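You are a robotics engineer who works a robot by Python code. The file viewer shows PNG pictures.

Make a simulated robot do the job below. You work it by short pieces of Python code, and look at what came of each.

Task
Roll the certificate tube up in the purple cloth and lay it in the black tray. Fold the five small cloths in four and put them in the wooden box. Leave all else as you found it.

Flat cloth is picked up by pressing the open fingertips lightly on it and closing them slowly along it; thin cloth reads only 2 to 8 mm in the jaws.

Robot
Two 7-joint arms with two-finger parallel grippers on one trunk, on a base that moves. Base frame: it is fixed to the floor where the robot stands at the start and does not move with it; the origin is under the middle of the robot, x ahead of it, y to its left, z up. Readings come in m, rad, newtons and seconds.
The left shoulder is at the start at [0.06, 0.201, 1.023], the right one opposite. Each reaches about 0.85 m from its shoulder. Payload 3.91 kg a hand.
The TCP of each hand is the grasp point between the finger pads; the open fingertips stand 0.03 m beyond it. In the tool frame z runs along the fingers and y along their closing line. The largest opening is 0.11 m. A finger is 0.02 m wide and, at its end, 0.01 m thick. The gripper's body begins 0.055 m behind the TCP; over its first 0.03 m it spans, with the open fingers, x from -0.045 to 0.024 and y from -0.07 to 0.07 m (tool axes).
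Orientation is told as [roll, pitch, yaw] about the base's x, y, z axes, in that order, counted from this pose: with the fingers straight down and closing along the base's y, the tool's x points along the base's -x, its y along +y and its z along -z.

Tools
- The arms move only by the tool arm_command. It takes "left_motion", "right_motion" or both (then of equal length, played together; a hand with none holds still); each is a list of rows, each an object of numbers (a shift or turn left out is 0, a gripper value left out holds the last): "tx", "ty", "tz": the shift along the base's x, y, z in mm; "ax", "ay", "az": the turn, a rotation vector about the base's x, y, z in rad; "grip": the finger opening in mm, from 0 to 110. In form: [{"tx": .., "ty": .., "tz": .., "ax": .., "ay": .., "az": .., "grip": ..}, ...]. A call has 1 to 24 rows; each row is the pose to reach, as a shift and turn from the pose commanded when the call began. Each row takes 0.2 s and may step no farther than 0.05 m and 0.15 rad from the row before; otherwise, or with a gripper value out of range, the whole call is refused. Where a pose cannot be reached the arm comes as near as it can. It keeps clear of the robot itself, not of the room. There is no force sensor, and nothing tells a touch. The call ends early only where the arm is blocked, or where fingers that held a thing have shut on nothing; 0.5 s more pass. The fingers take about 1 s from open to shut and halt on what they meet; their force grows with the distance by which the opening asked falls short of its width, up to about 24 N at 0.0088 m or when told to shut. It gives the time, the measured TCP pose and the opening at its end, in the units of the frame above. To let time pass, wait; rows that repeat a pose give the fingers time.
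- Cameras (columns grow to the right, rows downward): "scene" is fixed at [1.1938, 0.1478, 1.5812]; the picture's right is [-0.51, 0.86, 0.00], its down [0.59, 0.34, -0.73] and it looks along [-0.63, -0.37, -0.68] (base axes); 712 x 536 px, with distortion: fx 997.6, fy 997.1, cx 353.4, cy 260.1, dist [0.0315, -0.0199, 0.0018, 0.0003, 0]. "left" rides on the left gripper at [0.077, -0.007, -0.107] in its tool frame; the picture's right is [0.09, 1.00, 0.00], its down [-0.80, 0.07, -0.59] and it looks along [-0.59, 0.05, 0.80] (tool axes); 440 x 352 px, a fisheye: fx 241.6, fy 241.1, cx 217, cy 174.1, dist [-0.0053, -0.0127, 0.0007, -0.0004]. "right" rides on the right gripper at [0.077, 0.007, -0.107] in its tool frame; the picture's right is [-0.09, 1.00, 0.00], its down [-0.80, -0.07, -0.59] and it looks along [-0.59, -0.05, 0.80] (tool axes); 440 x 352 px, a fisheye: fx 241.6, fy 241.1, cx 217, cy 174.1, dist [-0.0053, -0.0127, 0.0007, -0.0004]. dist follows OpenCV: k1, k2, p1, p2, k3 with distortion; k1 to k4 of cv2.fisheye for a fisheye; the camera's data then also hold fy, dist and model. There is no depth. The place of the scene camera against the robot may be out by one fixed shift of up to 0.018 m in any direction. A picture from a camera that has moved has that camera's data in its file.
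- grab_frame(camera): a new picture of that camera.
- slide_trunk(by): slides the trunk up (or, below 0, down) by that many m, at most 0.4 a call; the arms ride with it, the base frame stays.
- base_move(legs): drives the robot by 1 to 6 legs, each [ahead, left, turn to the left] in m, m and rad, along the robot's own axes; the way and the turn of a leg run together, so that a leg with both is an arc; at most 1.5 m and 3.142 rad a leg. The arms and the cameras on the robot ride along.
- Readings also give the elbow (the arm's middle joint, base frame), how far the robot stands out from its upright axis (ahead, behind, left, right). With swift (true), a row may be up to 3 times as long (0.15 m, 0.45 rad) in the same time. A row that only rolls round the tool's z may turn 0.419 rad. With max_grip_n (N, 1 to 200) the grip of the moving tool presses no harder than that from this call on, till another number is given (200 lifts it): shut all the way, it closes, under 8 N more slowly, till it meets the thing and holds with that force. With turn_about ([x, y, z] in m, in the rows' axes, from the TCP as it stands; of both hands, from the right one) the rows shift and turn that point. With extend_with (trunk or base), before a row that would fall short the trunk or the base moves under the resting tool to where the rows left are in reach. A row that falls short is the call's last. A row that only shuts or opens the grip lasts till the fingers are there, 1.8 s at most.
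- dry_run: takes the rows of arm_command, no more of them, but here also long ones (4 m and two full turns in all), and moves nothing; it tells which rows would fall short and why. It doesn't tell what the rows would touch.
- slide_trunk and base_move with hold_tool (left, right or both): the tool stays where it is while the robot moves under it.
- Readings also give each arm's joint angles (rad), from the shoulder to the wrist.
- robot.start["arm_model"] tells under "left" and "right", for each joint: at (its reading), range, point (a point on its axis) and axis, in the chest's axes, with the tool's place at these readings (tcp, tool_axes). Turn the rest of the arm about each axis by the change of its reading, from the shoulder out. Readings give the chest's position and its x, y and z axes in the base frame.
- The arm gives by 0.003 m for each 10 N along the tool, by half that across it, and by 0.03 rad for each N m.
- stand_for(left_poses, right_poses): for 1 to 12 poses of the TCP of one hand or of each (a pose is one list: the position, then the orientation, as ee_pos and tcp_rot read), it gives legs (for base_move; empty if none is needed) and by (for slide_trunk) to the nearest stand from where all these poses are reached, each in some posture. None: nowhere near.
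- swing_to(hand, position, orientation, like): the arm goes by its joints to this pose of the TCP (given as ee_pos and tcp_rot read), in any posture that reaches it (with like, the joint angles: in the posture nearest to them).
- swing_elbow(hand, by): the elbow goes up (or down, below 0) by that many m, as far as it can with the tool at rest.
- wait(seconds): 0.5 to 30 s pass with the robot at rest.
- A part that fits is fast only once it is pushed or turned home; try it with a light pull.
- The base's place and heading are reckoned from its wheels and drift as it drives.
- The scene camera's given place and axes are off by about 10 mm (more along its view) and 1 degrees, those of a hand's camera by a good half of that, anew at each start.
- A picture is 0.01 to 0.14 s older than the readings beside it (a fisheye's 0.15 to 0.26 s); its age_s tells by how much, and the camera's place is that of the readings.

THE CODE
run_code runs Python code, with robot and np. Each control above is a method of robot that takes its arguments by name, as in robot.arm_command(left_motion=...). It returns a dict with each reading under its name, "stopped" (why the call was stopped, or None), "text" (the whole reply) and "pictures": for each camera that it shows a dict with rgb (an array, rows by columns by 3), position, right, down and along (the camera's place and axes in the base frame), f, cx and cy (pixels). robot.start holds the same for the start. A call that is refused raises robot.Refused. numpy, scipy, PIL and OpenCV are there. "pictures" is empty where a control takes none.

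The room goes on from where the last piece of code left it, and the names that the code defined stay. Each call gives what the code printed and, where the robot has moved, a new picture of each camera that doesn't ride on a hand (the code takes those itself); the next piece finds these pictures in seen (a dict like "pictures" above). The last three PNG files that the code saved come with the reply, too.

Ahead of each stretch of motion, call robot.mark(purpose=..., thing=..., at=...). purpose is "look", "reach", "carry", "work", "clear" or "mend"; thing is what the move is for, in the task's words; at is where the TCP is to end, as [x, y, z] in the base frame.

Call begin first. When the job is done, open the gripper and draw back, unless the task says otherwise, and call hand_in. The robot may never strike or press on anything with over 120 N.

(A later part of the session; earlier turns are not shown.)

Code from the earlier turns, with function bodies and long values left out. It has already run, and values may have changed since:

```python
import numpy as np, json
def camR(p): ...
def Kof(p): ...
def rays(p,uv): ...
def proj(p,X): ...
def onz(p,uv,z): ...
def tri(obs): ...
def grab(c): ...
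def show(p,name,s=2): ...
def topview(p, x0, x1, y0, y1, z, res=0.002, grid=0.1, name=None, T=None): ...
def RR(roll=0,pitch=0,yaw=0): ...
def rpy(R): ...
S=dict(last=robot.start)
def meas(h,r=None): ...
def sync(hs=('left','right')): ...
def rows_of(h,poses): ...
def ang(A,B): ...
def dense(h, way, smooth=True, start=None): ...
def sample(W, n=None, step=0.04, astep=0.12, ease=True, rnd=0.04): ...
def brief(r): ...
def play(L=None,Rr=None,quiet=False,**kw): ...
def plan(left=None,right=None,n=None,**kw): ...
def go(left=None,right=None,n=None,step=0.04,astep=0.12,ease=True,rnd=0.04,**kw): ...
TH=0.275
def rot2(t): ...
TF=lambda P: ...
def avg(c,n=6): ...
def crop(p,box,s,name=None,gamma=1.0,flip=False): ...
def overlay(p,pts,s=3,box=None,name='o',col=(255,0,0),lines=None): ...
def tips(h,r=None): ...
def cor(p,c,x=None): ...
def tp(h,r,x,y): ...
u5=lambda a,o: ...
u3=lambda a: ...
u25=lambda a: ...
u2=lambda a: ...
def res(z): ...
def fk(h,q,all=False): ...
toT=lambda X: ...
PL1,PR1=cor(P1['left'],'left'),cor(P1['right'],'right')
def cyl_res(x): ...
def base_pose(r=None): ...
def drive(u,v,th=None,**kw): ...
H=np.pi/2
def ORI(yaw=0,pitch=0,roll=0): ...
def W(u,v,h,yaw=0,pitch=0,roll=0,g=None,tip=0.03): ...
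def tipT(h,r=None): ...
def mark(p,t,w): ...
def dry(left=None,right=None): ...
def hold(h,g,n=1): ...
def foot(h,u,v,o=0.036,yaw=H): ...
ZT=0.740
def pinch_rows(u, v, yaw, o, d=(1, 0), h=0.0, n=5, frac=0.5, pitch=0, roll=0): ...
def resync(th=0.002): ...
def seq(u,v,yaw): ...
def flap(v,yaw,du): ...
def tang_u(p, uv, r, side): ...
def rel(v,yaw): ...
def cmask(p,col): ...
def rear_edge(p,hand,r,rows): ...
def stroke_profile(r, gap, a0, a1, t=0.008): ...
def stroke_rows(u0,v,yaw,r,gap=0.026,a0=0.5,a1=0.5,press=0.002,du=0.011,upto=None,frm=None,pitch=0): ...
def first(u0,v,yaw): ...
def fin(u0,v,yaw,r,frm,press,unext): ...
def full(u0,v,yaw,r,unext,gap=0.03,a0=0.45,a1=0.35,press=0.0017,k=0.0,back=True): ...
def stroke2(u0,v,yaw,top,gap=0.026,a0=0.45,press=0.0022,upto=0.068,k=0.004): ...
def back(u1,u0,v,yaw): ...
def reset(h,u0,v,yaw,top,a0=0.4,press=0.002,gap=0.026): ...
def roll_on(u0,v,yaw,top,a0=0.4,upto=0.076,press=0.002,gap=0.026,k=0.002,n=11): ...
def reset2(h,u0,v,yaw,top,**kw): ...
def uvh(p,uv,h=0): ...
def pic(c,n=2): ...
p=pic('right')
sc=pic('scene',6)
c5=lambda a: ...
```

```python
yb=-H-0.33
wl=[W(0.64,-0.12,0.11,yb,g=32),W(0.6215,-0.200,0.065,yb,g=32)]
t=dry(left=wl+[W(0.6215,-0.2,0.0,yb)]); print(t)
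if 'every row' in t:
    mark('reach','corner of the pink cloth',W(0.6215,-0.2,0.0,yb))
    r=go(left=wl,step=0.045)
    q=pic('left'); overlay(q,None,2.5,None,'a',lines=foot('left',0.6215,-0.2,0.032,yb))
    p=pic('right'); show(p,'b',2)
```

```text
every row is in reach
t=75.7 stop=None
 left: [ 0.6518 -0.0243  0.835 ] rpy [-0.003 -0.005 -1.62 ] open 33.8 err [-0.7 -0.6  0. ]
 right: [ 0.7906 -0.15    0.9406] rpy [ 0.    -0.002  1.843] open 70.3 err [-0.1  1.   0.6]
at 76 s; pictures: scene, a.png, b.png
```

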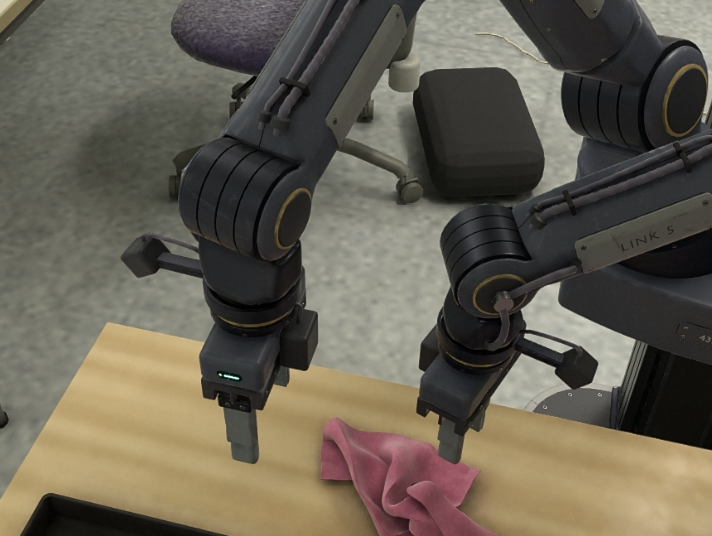

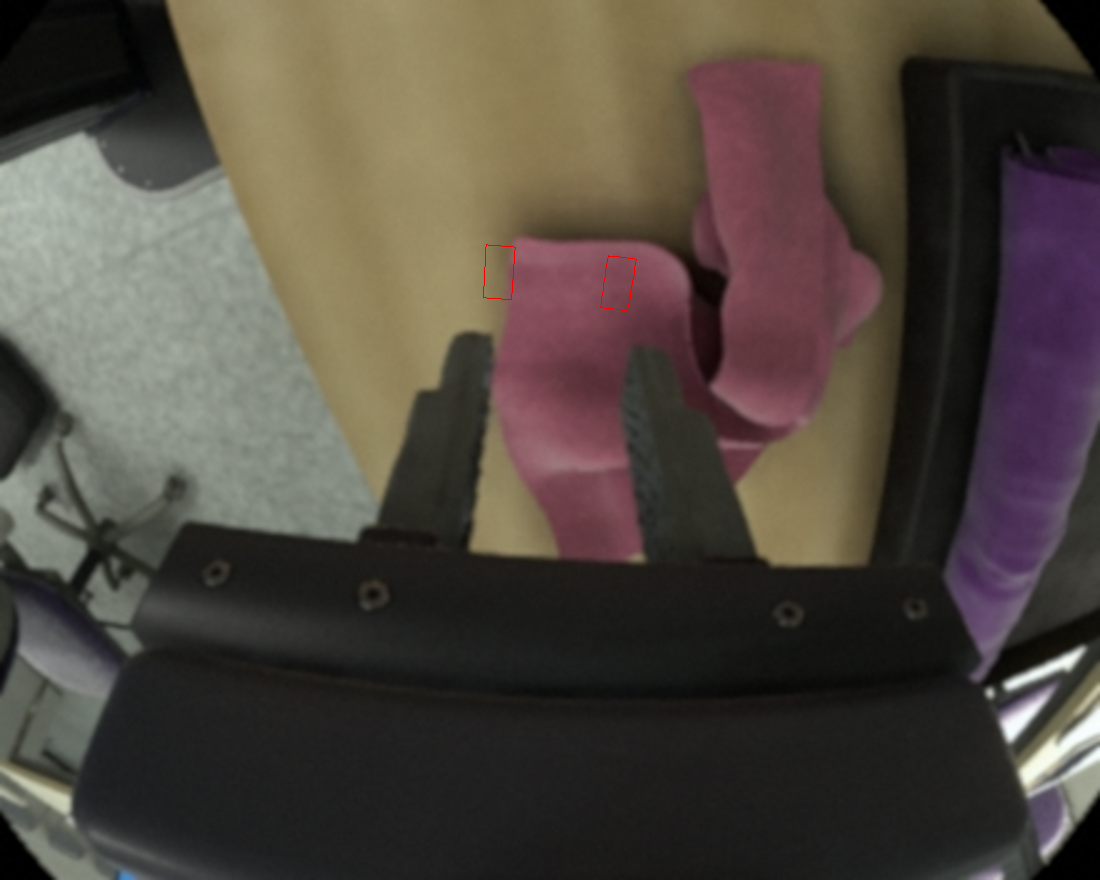

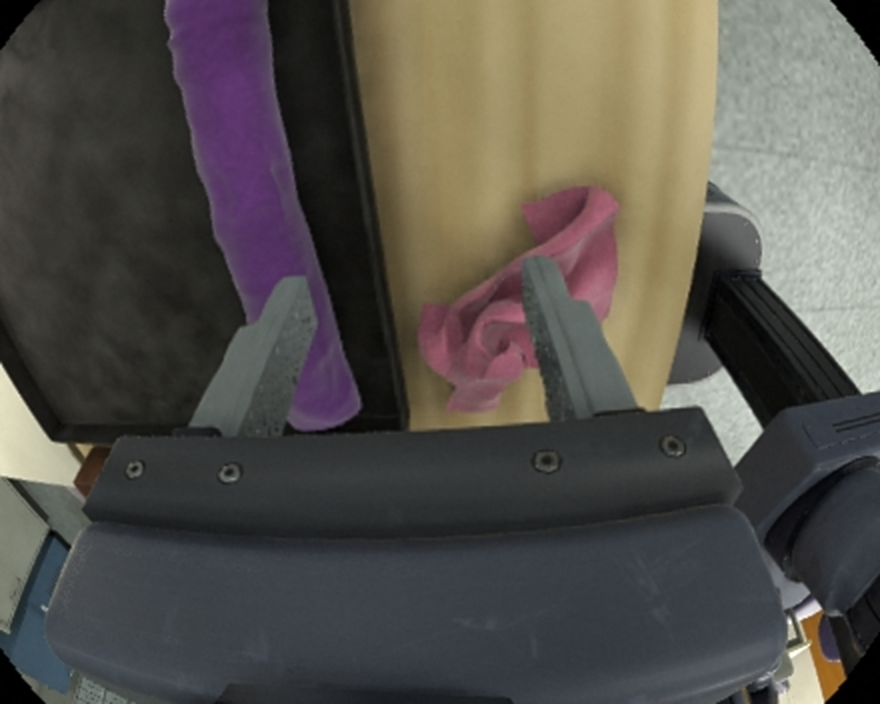

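```python
def pinch(u,v,yaw,o,d,h0=0.04,frac=0.4,hp=-0.0005,hend=0.001,n=5,pitch=0,roll=0):
    hs=[h for h in (0.04,0.018,0.006) if h<h0-0.008]+[0.0015,hp]
    s=frac*o/1000
    return [W(u,v,h,yaw,pitch,roll,g=o) for h in hs]+pinch_rows(u,v,yaw,o,d=d,h=hp,n=n,frac=frac,pitch=pitch,roll=roll)+[W(u+d[0]*s,v+d[1]*s,hp,yaw,pitch,roll,g=0),W(u+d[0]*s,v+d[1]*s,hend,yaw,pitch,roll,g=0)]
L=pinch(0.626,-0.203,yb,33,(0.946,-0.324),h0=0.065,frac=0.25)
mark('reach','corner of the pink cloth',L[-1])
r=play(L=L); q=pic('left'); show(q,'a',2)
```

```text
t=79.0 stop=None
 left: [ 0.666  -0.0267  0.7717] rpy [-0.003 -0.003 -1.625] open 0.0 err [ 0.2 -0.9  0.7]
 right: [ 0.7907 -0.1502  0.9404] rpy [ 0.    -0.002  1.843] open 70.3 err [-0.   0.8  0.4]
at 79 s; pictures: scene, a.png
```

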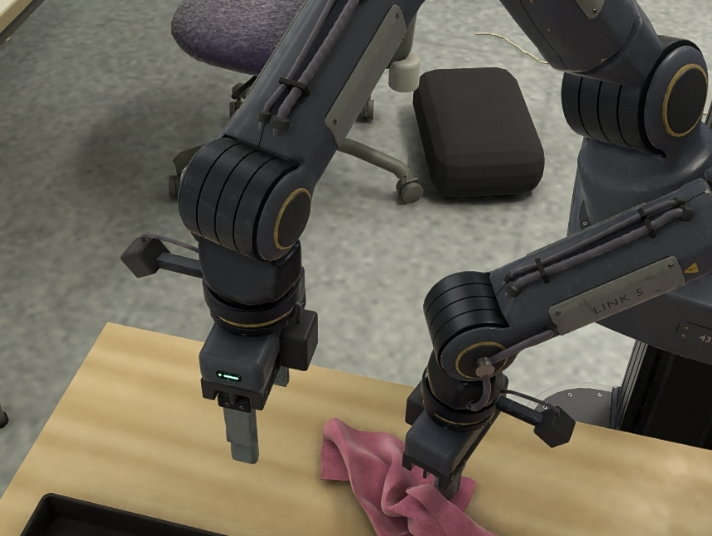

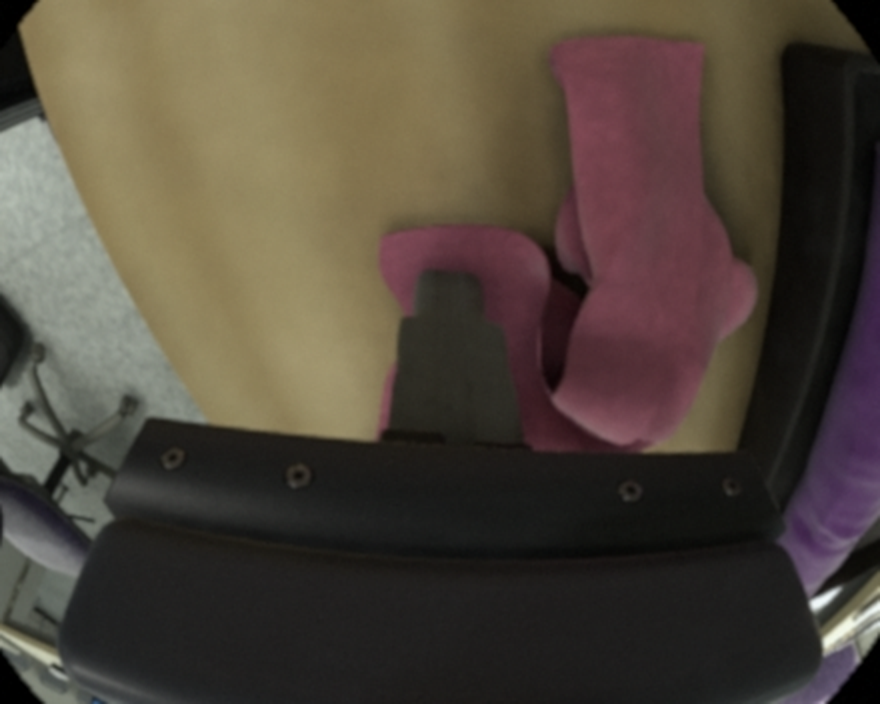

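```python
mark('mend','corner of the pink cloth',W(0.632,-0.205,0.0,yb))
r=play(L=[W(0.634,-0.2057,0.012,yb,g=0),W(0.633,-0.2055,0.022,yb,g=24),W(0.632,-0.205,0.025,yb,g=40)])
q=pic('left',4); overlay(q,None,6,(140,60,340,230),'a',lines=foot('left',0.632,-0.205,0.04,yb))
sc=pic('scene',4); overlay(sc,None,5,(300,380,540,536),'b',lines=foot('left',0.632,-0.205,0.04,yb),col=(0,255,255))
```

```text
t=79.9 stop=None
 left: [ 0.6637 -0.0262  0.7945] rpy [-0.005 -0.002 -1.625] open 39.9 err [-0.2 -0.5 -0.5]
 right: [ 0.7906 -0.1502  0.9406] rpy [ 0.    -0.002  1.843] open 70.3 err [-0.1  0.8  0.6]
at 80 s; pictures: scene, a.png, b.png
```

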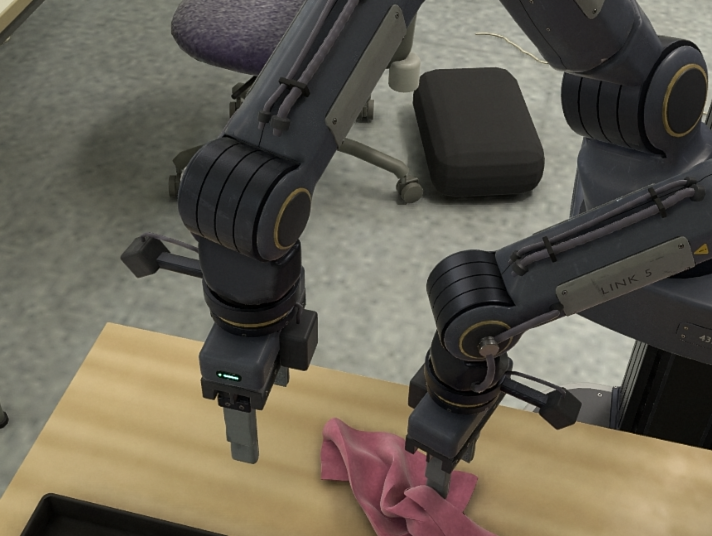

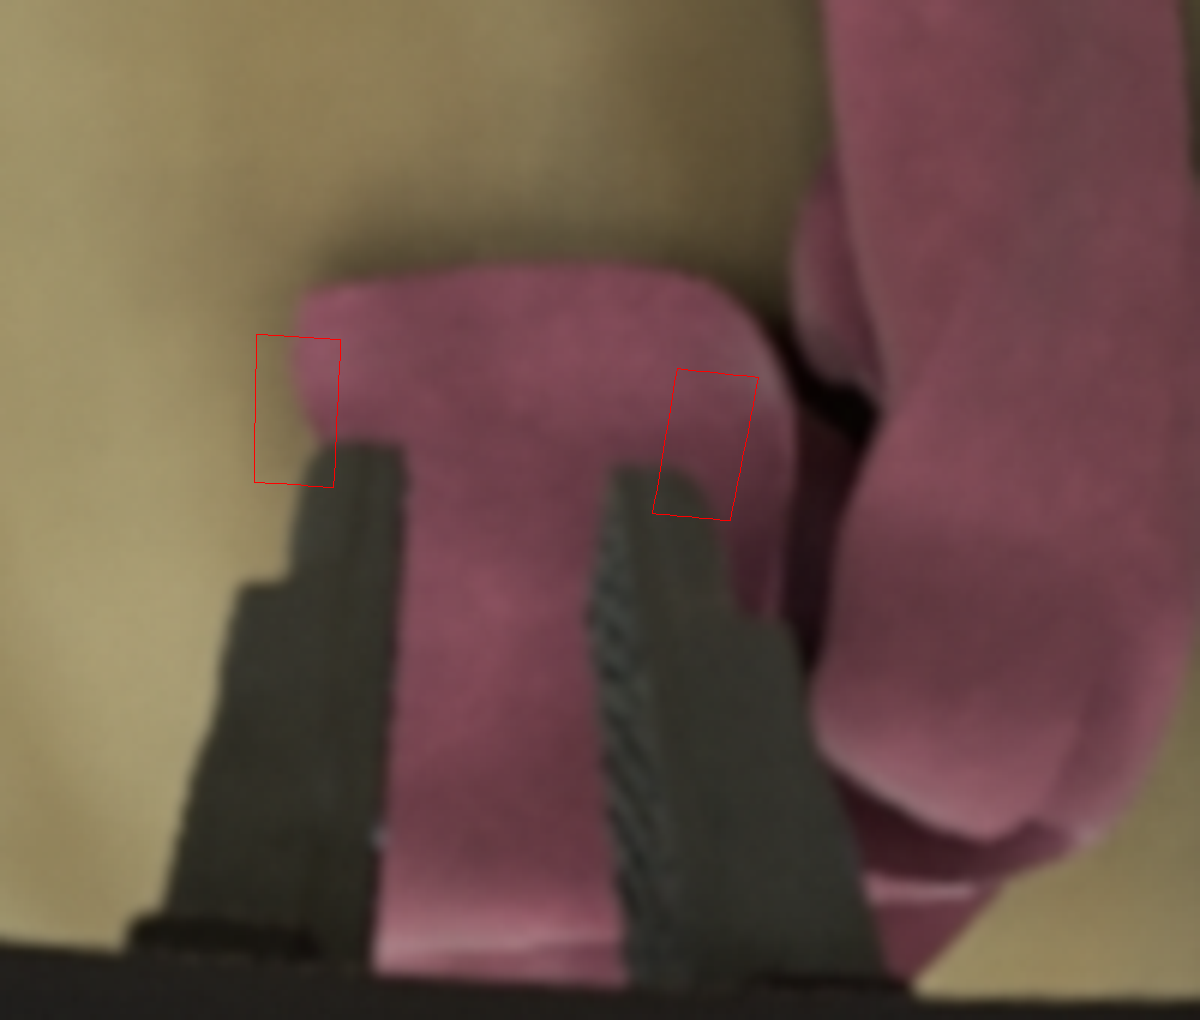

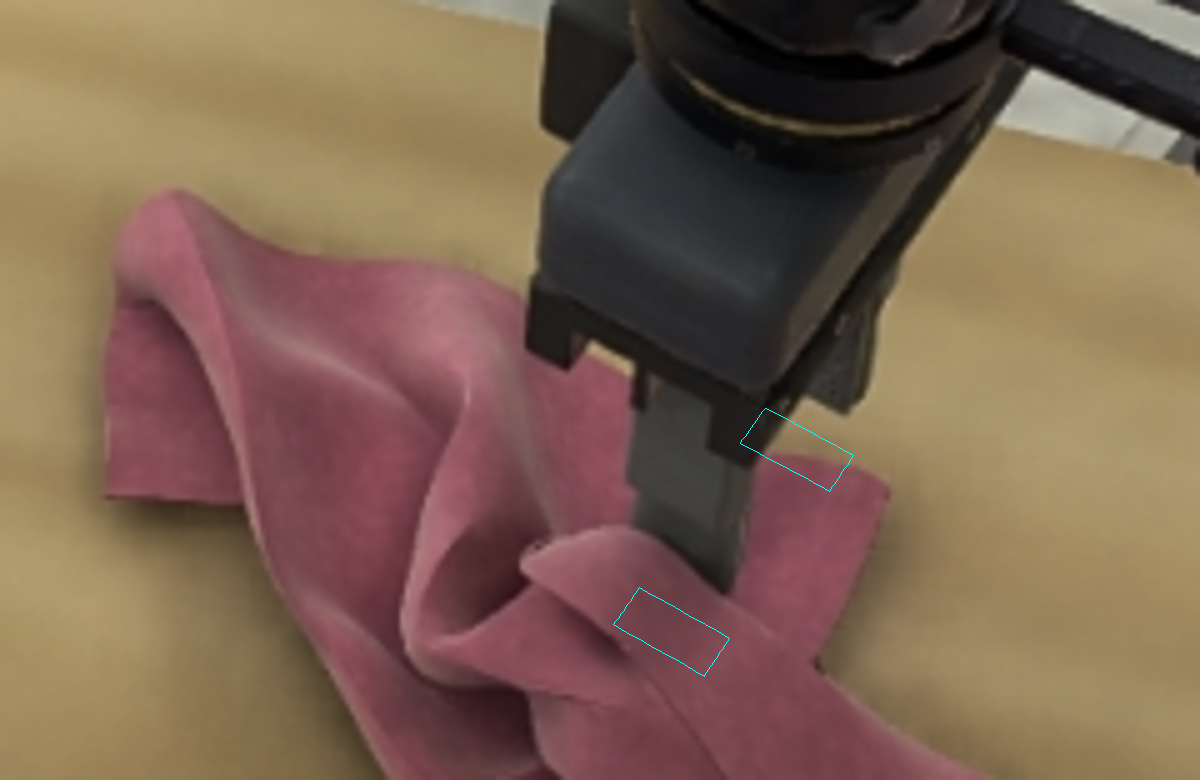

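```python
L=pinch(0.6365,-0.2065,yb,37,(0.946,-0.324),h0=0.025,frac=0.0,hp=-0.0012,n=6)
mark('mend','corner of the pink cloth',L[-1])
r=play(L=L); q=pic('left'); show(q,'a',2); crop(pic('scene'),(300,380,540,536),5,'b')
```

```text
t=83.6 stop=None
 left: [ 0.669  -0.0263  0.7717] rpy [ 0.     0.    -1.623] open 2.3 err [ 0.3 -0.4  0.7]
 right: [ 0.7907 -0.1502  0.9404] rpy [ 0.    -0.002  1.843] open 70.3 err [-0.   0.8  0.4]
at 84 s; pictures: scene, a.png, b.png
```

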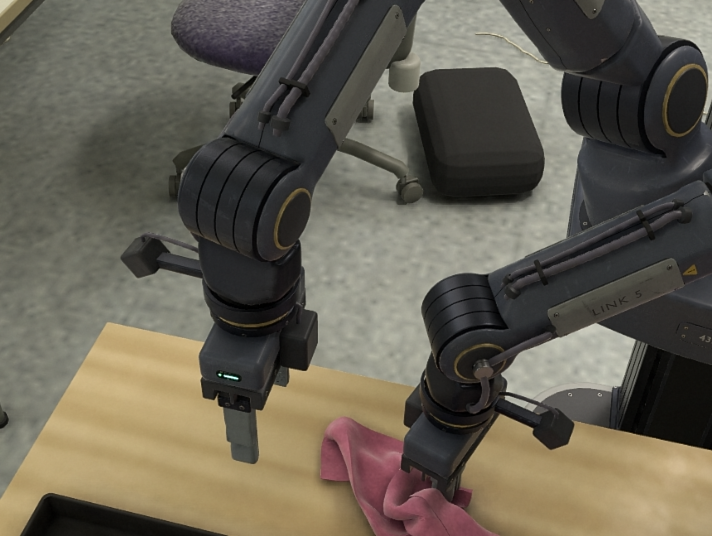

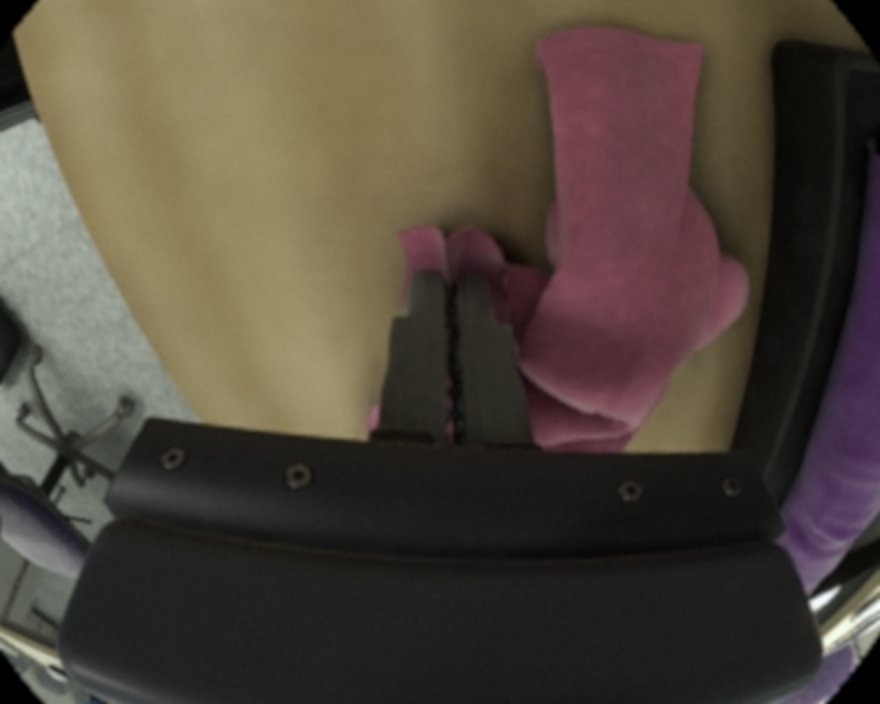

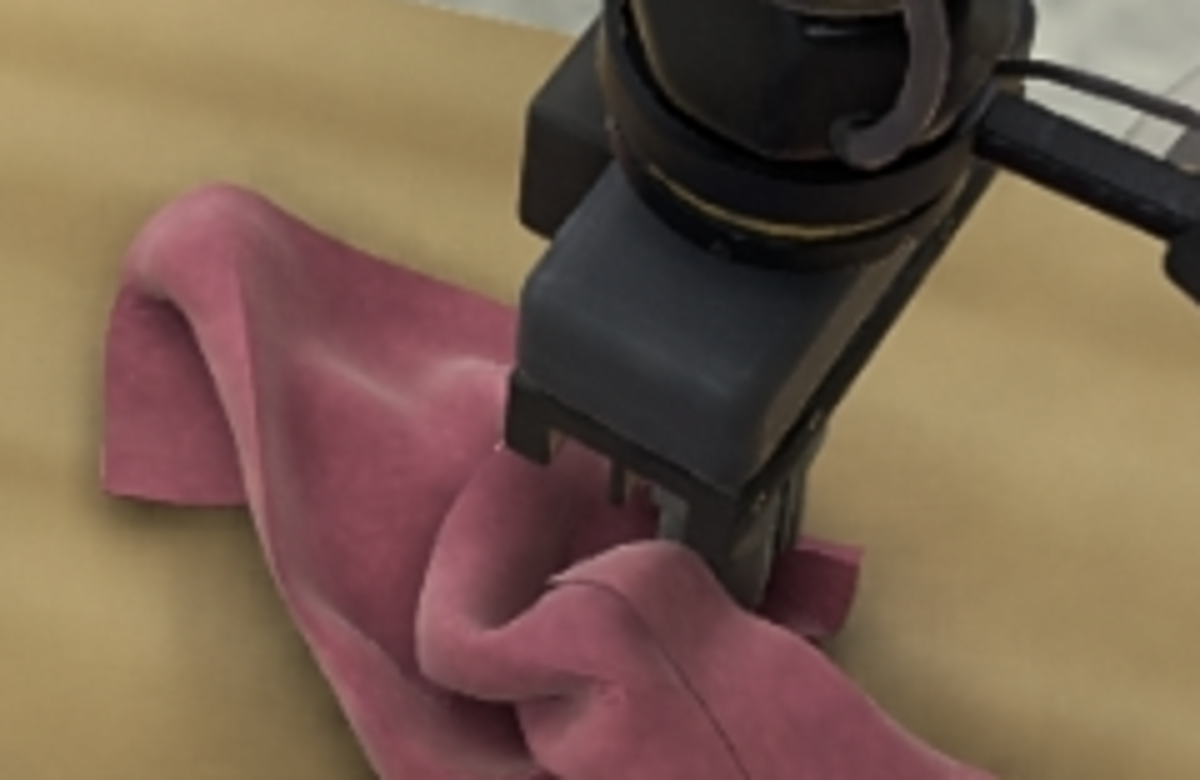

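```python
wl=[W(0.628,-0.19,0.03,yb,g=0),W(0.62,-0.06,0.035,-H,g=0)]
mark('work','spread the pink cloth',wl[-1])
r=go(left=wl,step=0.025,rnd=0.015)
q=pic('left'); show(q,'a',2); sc=pic('scene',4); crop(sc,(300,380,600,536),4,'b'); p=pic('right',4); crop(p,(180,60,380,220),5,'c')
```

```text
t=85.8 stop=None
 left: [0.6124 0.1111 0.8053] rpy [-0.003 -0.002 -1.293] open 2.3 err [-0.6  0.5  0.3]
 right: [ 0.7907 -0.1503  0.9404] rpy [ 0.    -0.002  1.843] open 70.3 err [-0.   0.7  0.4]
at 86 s; pictures: scene, a.png, b.png, c.png
```

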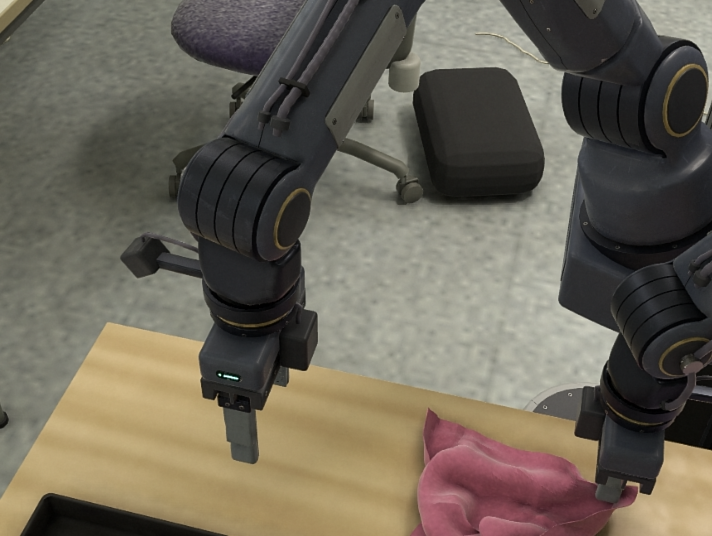

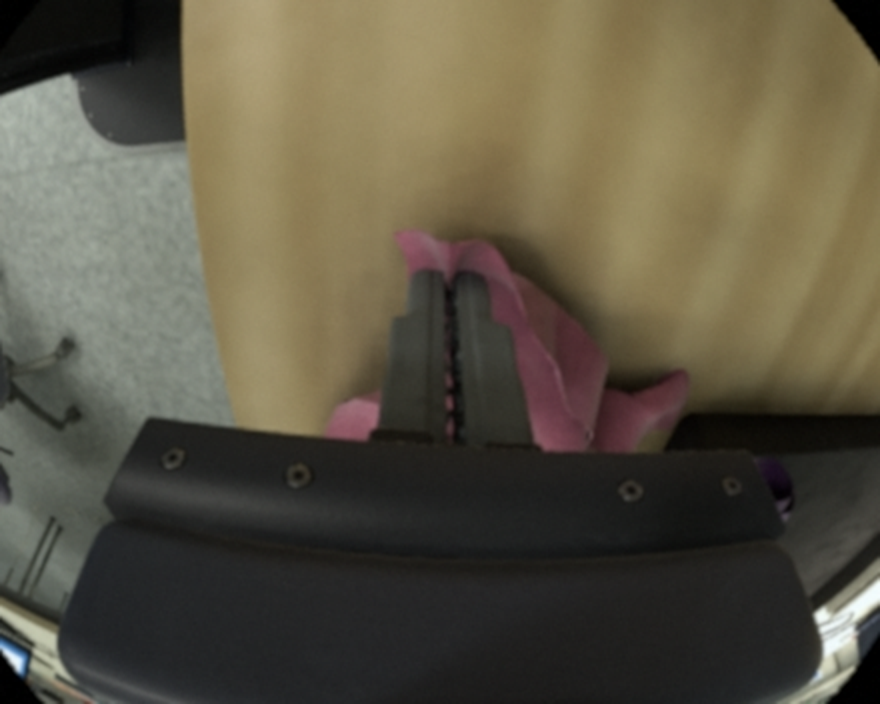

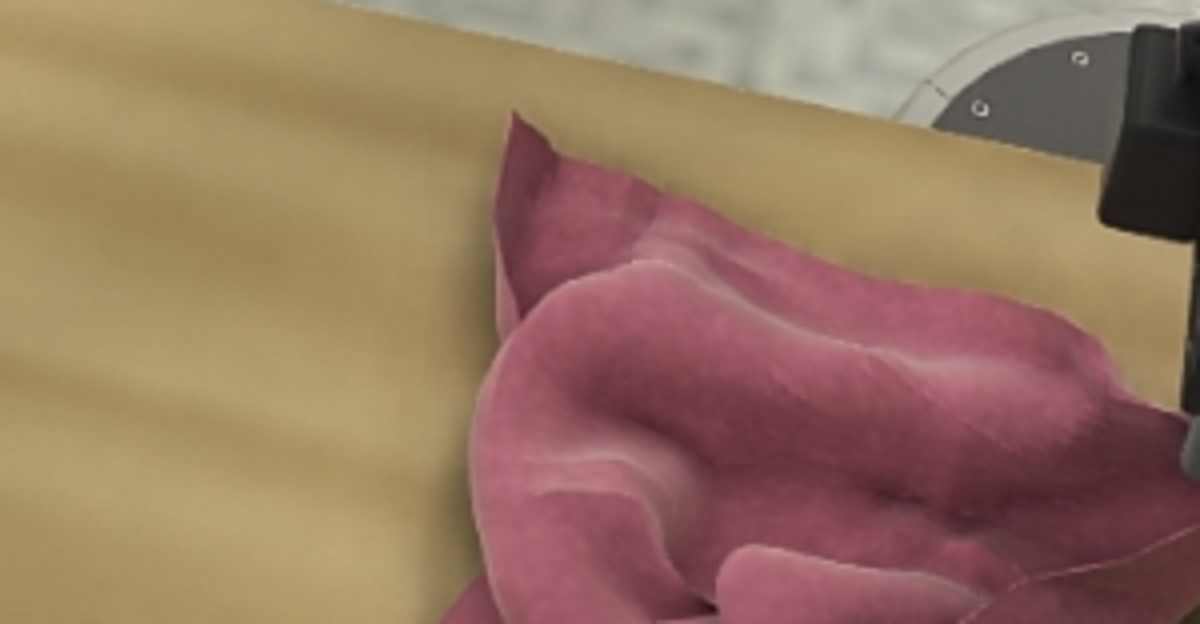

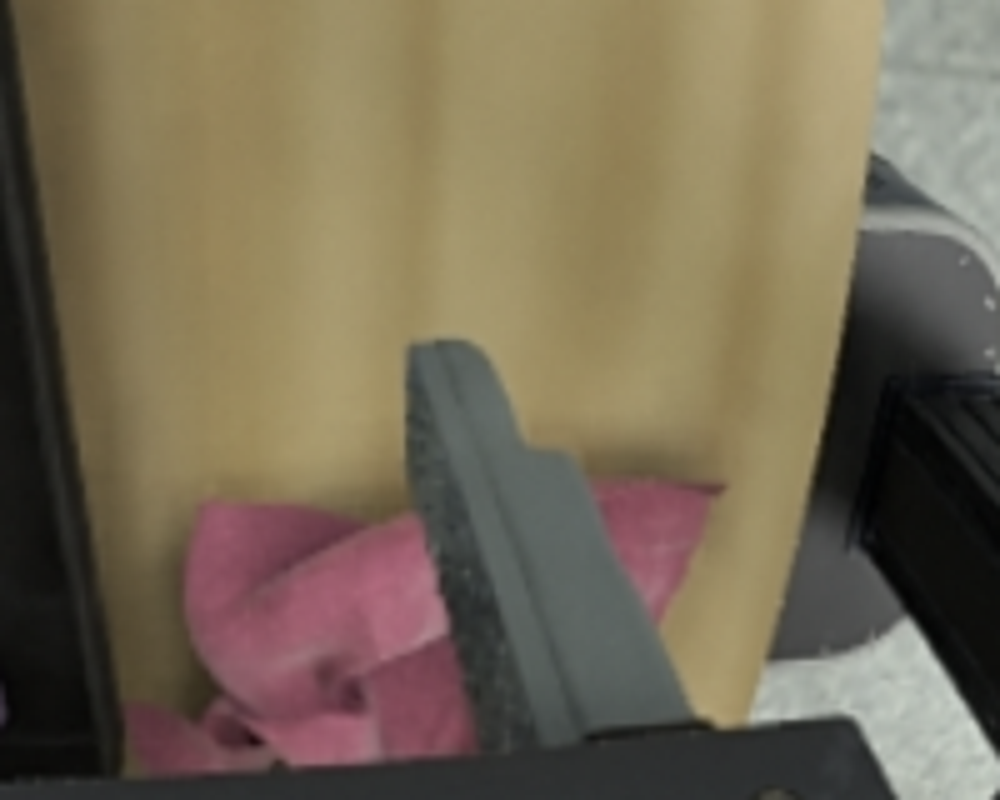

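```python
c4=lambda a:(np.array(a)/4-.5+(300,380))
print('A',toT(tri([(sc,c4((514,110))),(p,np.array((724,487))/5-.5+(180,60))])[0])-[0,0,ZT])
print(uvh(sc,[c4(a) for a in ((556,153),(660,190),(800,255),(900,285),(520,320),(535,200))],0.002))
print('hump',uvh(sc,[c4(a) for a in ((650,260),(560,285),(480,400))],0.035))
topview(sc,0.52,0.70,-0.29,-0.04,ZT+0.003,res=0.00025,grid=0.02,name='b',T=TF)
ya=H-0.2
wr=[W(0.60,-0.25,0.10,ya,g=38),W(0.585,-0.225,0.065,ya,g=38)]
mark('reach','second corner of the pink cloth',W(0.585,-0.225,0.0,ya))
L,Rr=plan(right=wr); Rr+=[W(0.585,-0.225,0.063,ya,g=38)]
r=play(Rr=Rr)
p=pic('right',4); overlay(p,None,5,(110,40,330,220),'a',lines=foot('right',0.585,-0.225,0.038,ya))
```

```text
A [ 0.55971881 -0.24024687  0.02046727]
[[ 0.5526 -0.2282]
 [ 0.5572 -0.2002]
 [ 0.568  -0.1626]
 [ 0.5705 -0.1369]
 [ 0.6059 -0.2272]
 [ 0.5687 -0.2306]]
hump [[ 0.604  -0.1979]
 [ 0.617  -0.2176]
 [ 0.654  -0.2298]]
t=87.6 stop=None
 left: [0.6125 0.1108 0.8052] rpy [-0.003 -0.002 -1.295] open 2.3 err [-0.5  0.2  0.2]
 right: [ 0.6238 -0.0569  0.8336] rpy [ 0.    -0.004  1.648] open 39.1 err [-0.3  0.8  0.6]
at 88 s; pictures: scene, b.png, a.png
```

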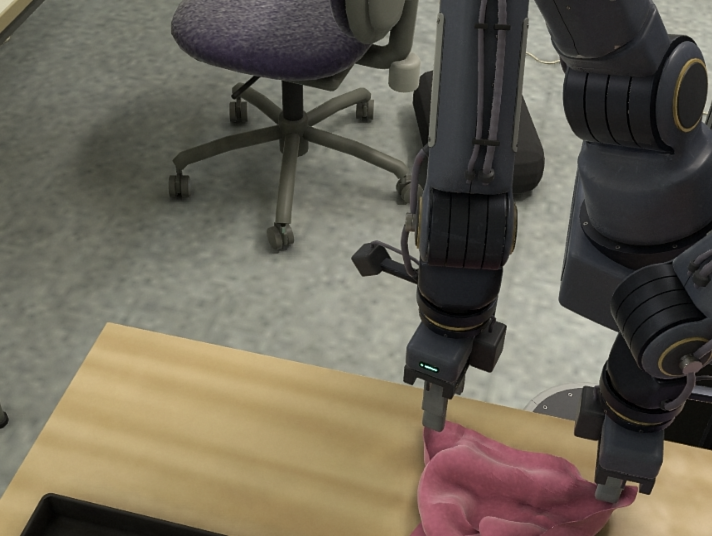

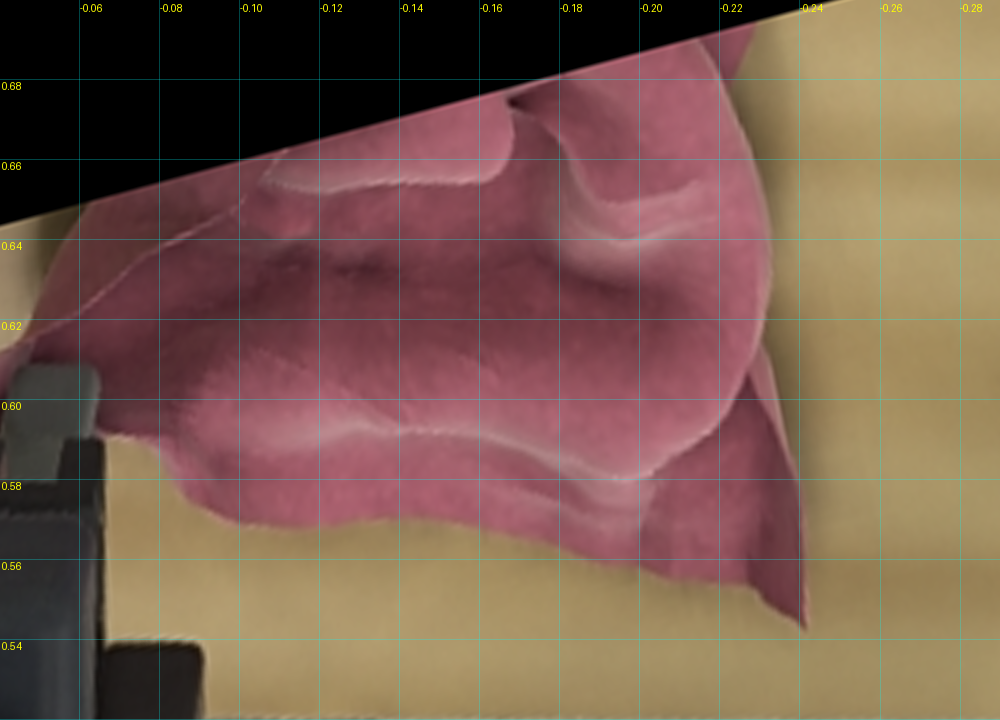

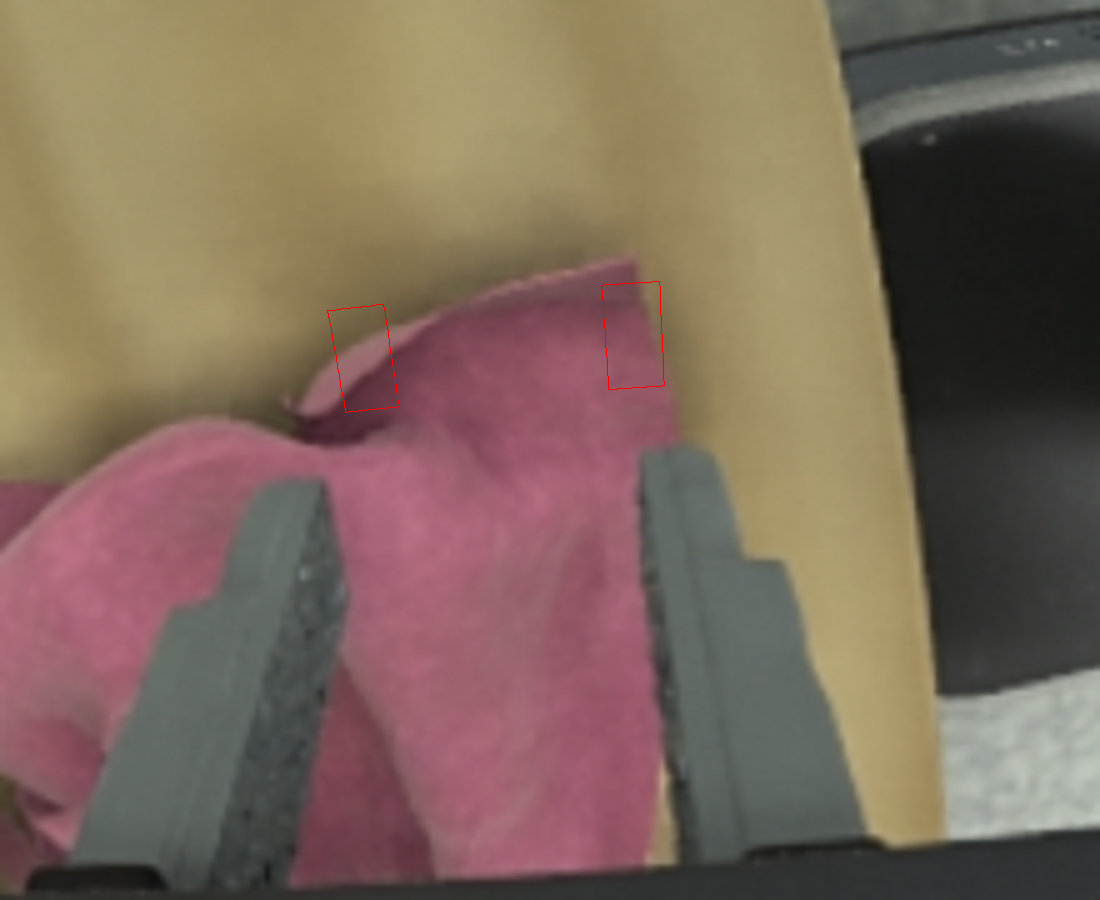

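```python
ya=H-0.1
Rr=pinch(0.581,-0.215,ya,33,(0.995,-0.1),h0=0.063,frac=0.0,hp=-0.0012,n=6)
mark('reach','second corner of the pink cloth',Rr[-1])
r=play(Rr=Rr); p=pic('right'); show(p,'a',2); crop(pic('scene'),(380,380,680,536),4,'b')
```

```text
t=92.2 stop=None
 left: [0.6125 0.1108 0.8052] rpy [-0.003 -0.002 -1.295] open 2.3 err [-0.5  0.2  0.2]
 right: [ 0.6178 -0.0484  0.7717] rpy [-0.002 -0.004  1.74 ] open 1.9 err [0.2 0.8 0.7]
at 92 s; pictures: scene, a.png, b.png
```

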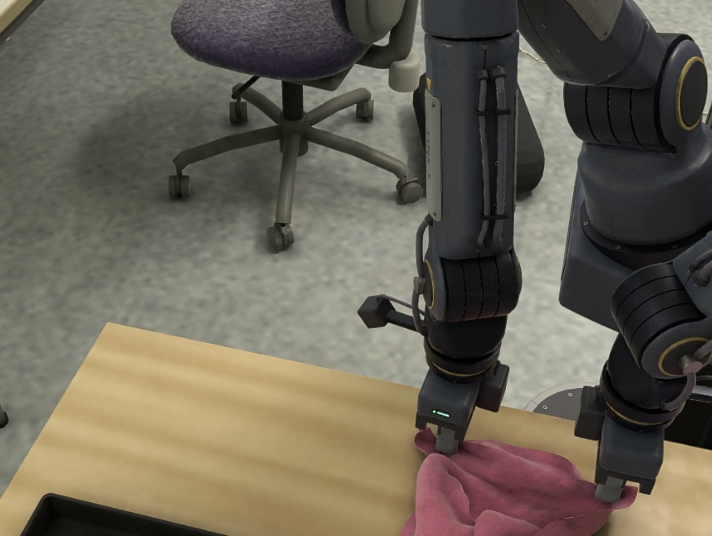

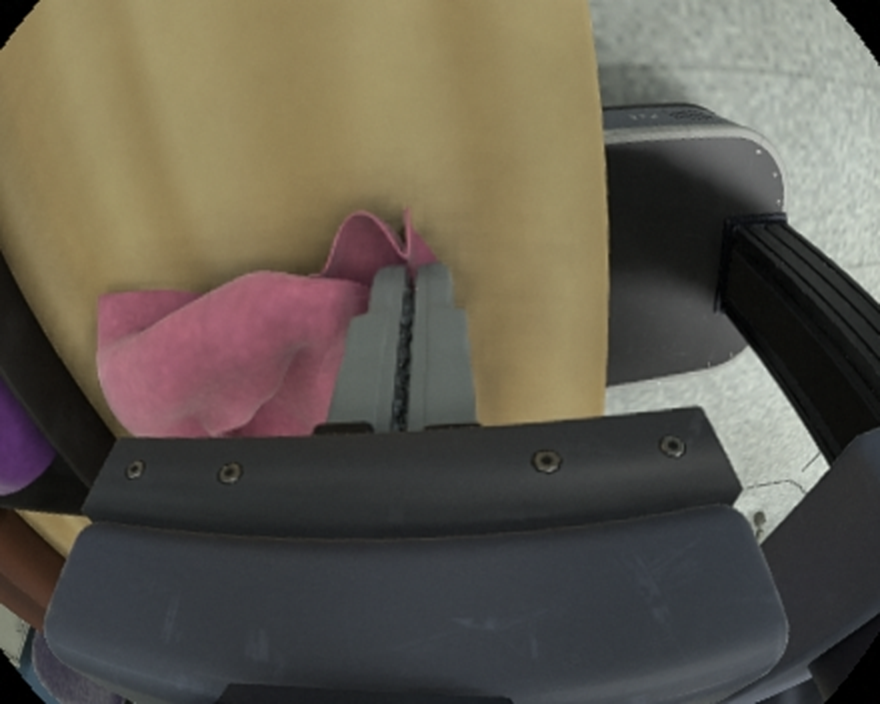

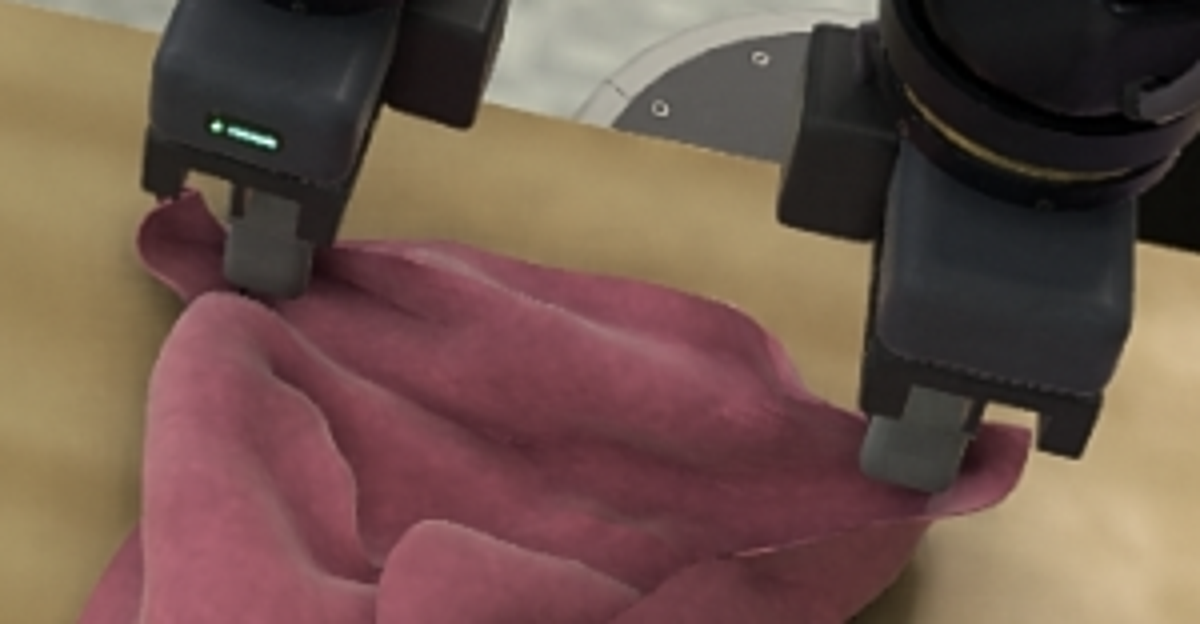

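```python
wl=[W(0.61,-0.058,0.10,-H,g=0),W(0.62,-0.05,0.26,-H,g=0)]; wr=[W(0.60,-0.228,0.09,H,g=0),W(0.62,-0.23,0.26,H,g=0)]
mark('work','spread the pink cloth',wr[-1])
r=go(left=wl,right=wr,step=0.035)
p=pic('right'); q=pic('left'); show(p,'a',2); show(q,'b',2); sc=pic('scene'); crop(sc,(380,150,712,536),2.5,'c')
```

```text
t=94.5 stop=None
 left: [0.6103 0.1179 1.0318] rpy [-0.003 -0.014 -1.297] open 2.3 err [ 0.  -2.3  1.8]
 right: [ 0.6578 -0.0496  1.0321] rpy [ 0.    -0.014  1.848] open 1.9 err [-1.4  3.4  2.1]
at 96 s; pictures: scene, a.png, b.png, c.png
```

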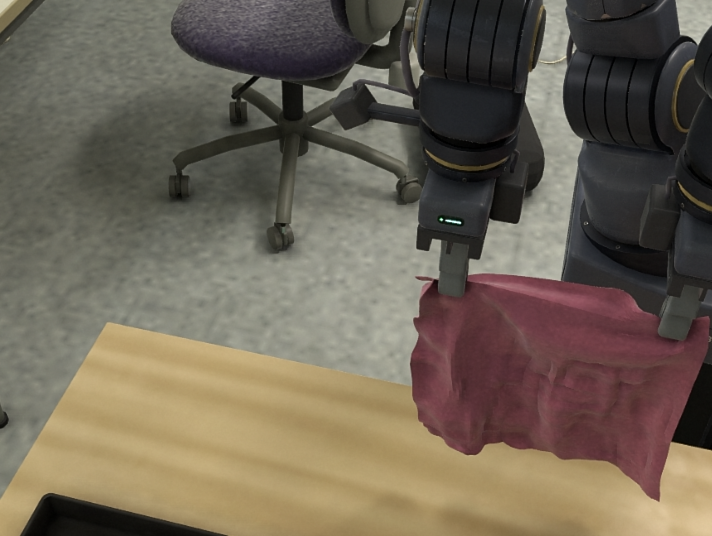

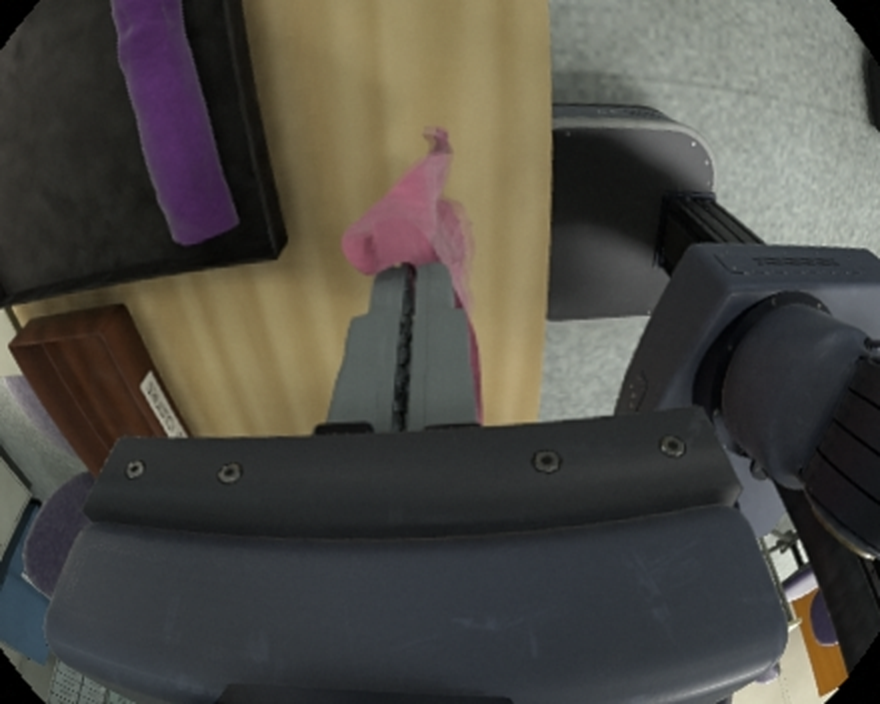

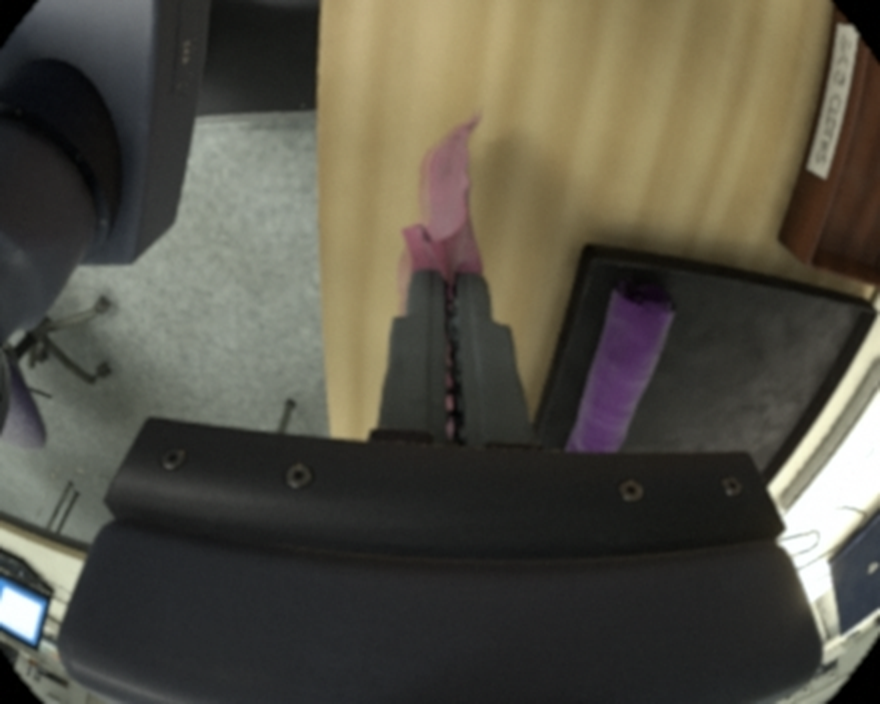

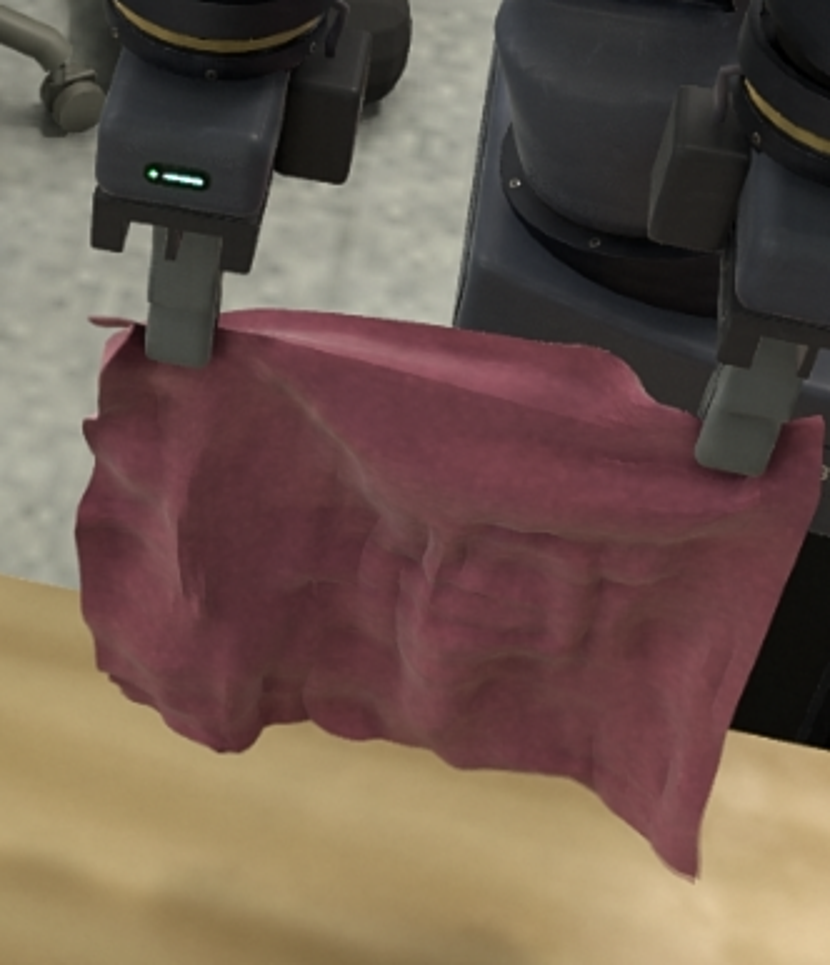

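```python
def onu(p,uv,u):
    d=toT(rays(p,uv)); o=toT(p['position']); t=(u-o[0])/d[:,0]; return o+d*t[:,None]-[0,0,ZT]
sc=pic('scene',1)
c25=lambda a:(np.array(a)/2.5-.5+(380,150))
print(np.round(onu(sc,[c25(a) for a in ((695,880),(580,780),(440,755),(310,718),(230,752),(108,678),(80,520),(822,420),(185,362),(735,472))],0.62),3))
crop(sc,(380,230,712,536),3.5,'c',0.8); print(S['last']['text'])
```

```text
[[ 0.62  -0.012  0.036]
 [ 0.62  -0.063  0.08 ]
 [ 0.62  -0.113  0.076]
 [ 0.62  -0.161  0.082]
 [ 0.62  -0.188  0.051]
 [ 0.62  -0.237  0.079]
 [ 0.62  -0.252  0.164]
 [ 0.62  -0.029  0.279]
 [ 0.62  -0.223  0.252]
 [ 0.62  -0.048  0.25 ]]
clock: 94.5
left_ee_pos: [0.6103, 0.1179, 1.0318]
left_tcp_rot: [-0.003, -0.014, -1.297]
left_opening: 0.0023
left_joint angles: [-0.881, 0.775, 0.091, 1.342, -0.262, 1.316, -0.518]
left_elbow: [0.393, 0.335, 1.313]
right_ee_pos: [0.6578, -0.0496, 1.0321]
right_tcp_rot: [0.0, -0.014, 1.848]
right_opening: 0.0019
right_joint angles: [0.443, 0.009, 0.284, 1.861, -0.354, 1.237, -1.618]
right_elbow: [0.37, -0.12, 1.34]
left joints allow a turn about the tool's z of: [2.793, -4.363]
right joints allow a turn about the tool's z of: [4.538, -1.396]
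trunk travel left (down, up): [-0.467, 0.123]
robot x, y, heading: [0.2228, 0.1692, 0.275]
stands out: [0.42, 0.29, 0.3, 0.44]
chest position: [0.2238, 0.1679, 1.0228]
chest axes: [[0.9613, 0.2755, -0.0013], [-0.2755, 0.9613, 0.0012], [0.0016, -0.0008, 1.0]]
at 98 s; pictures: c.png
```

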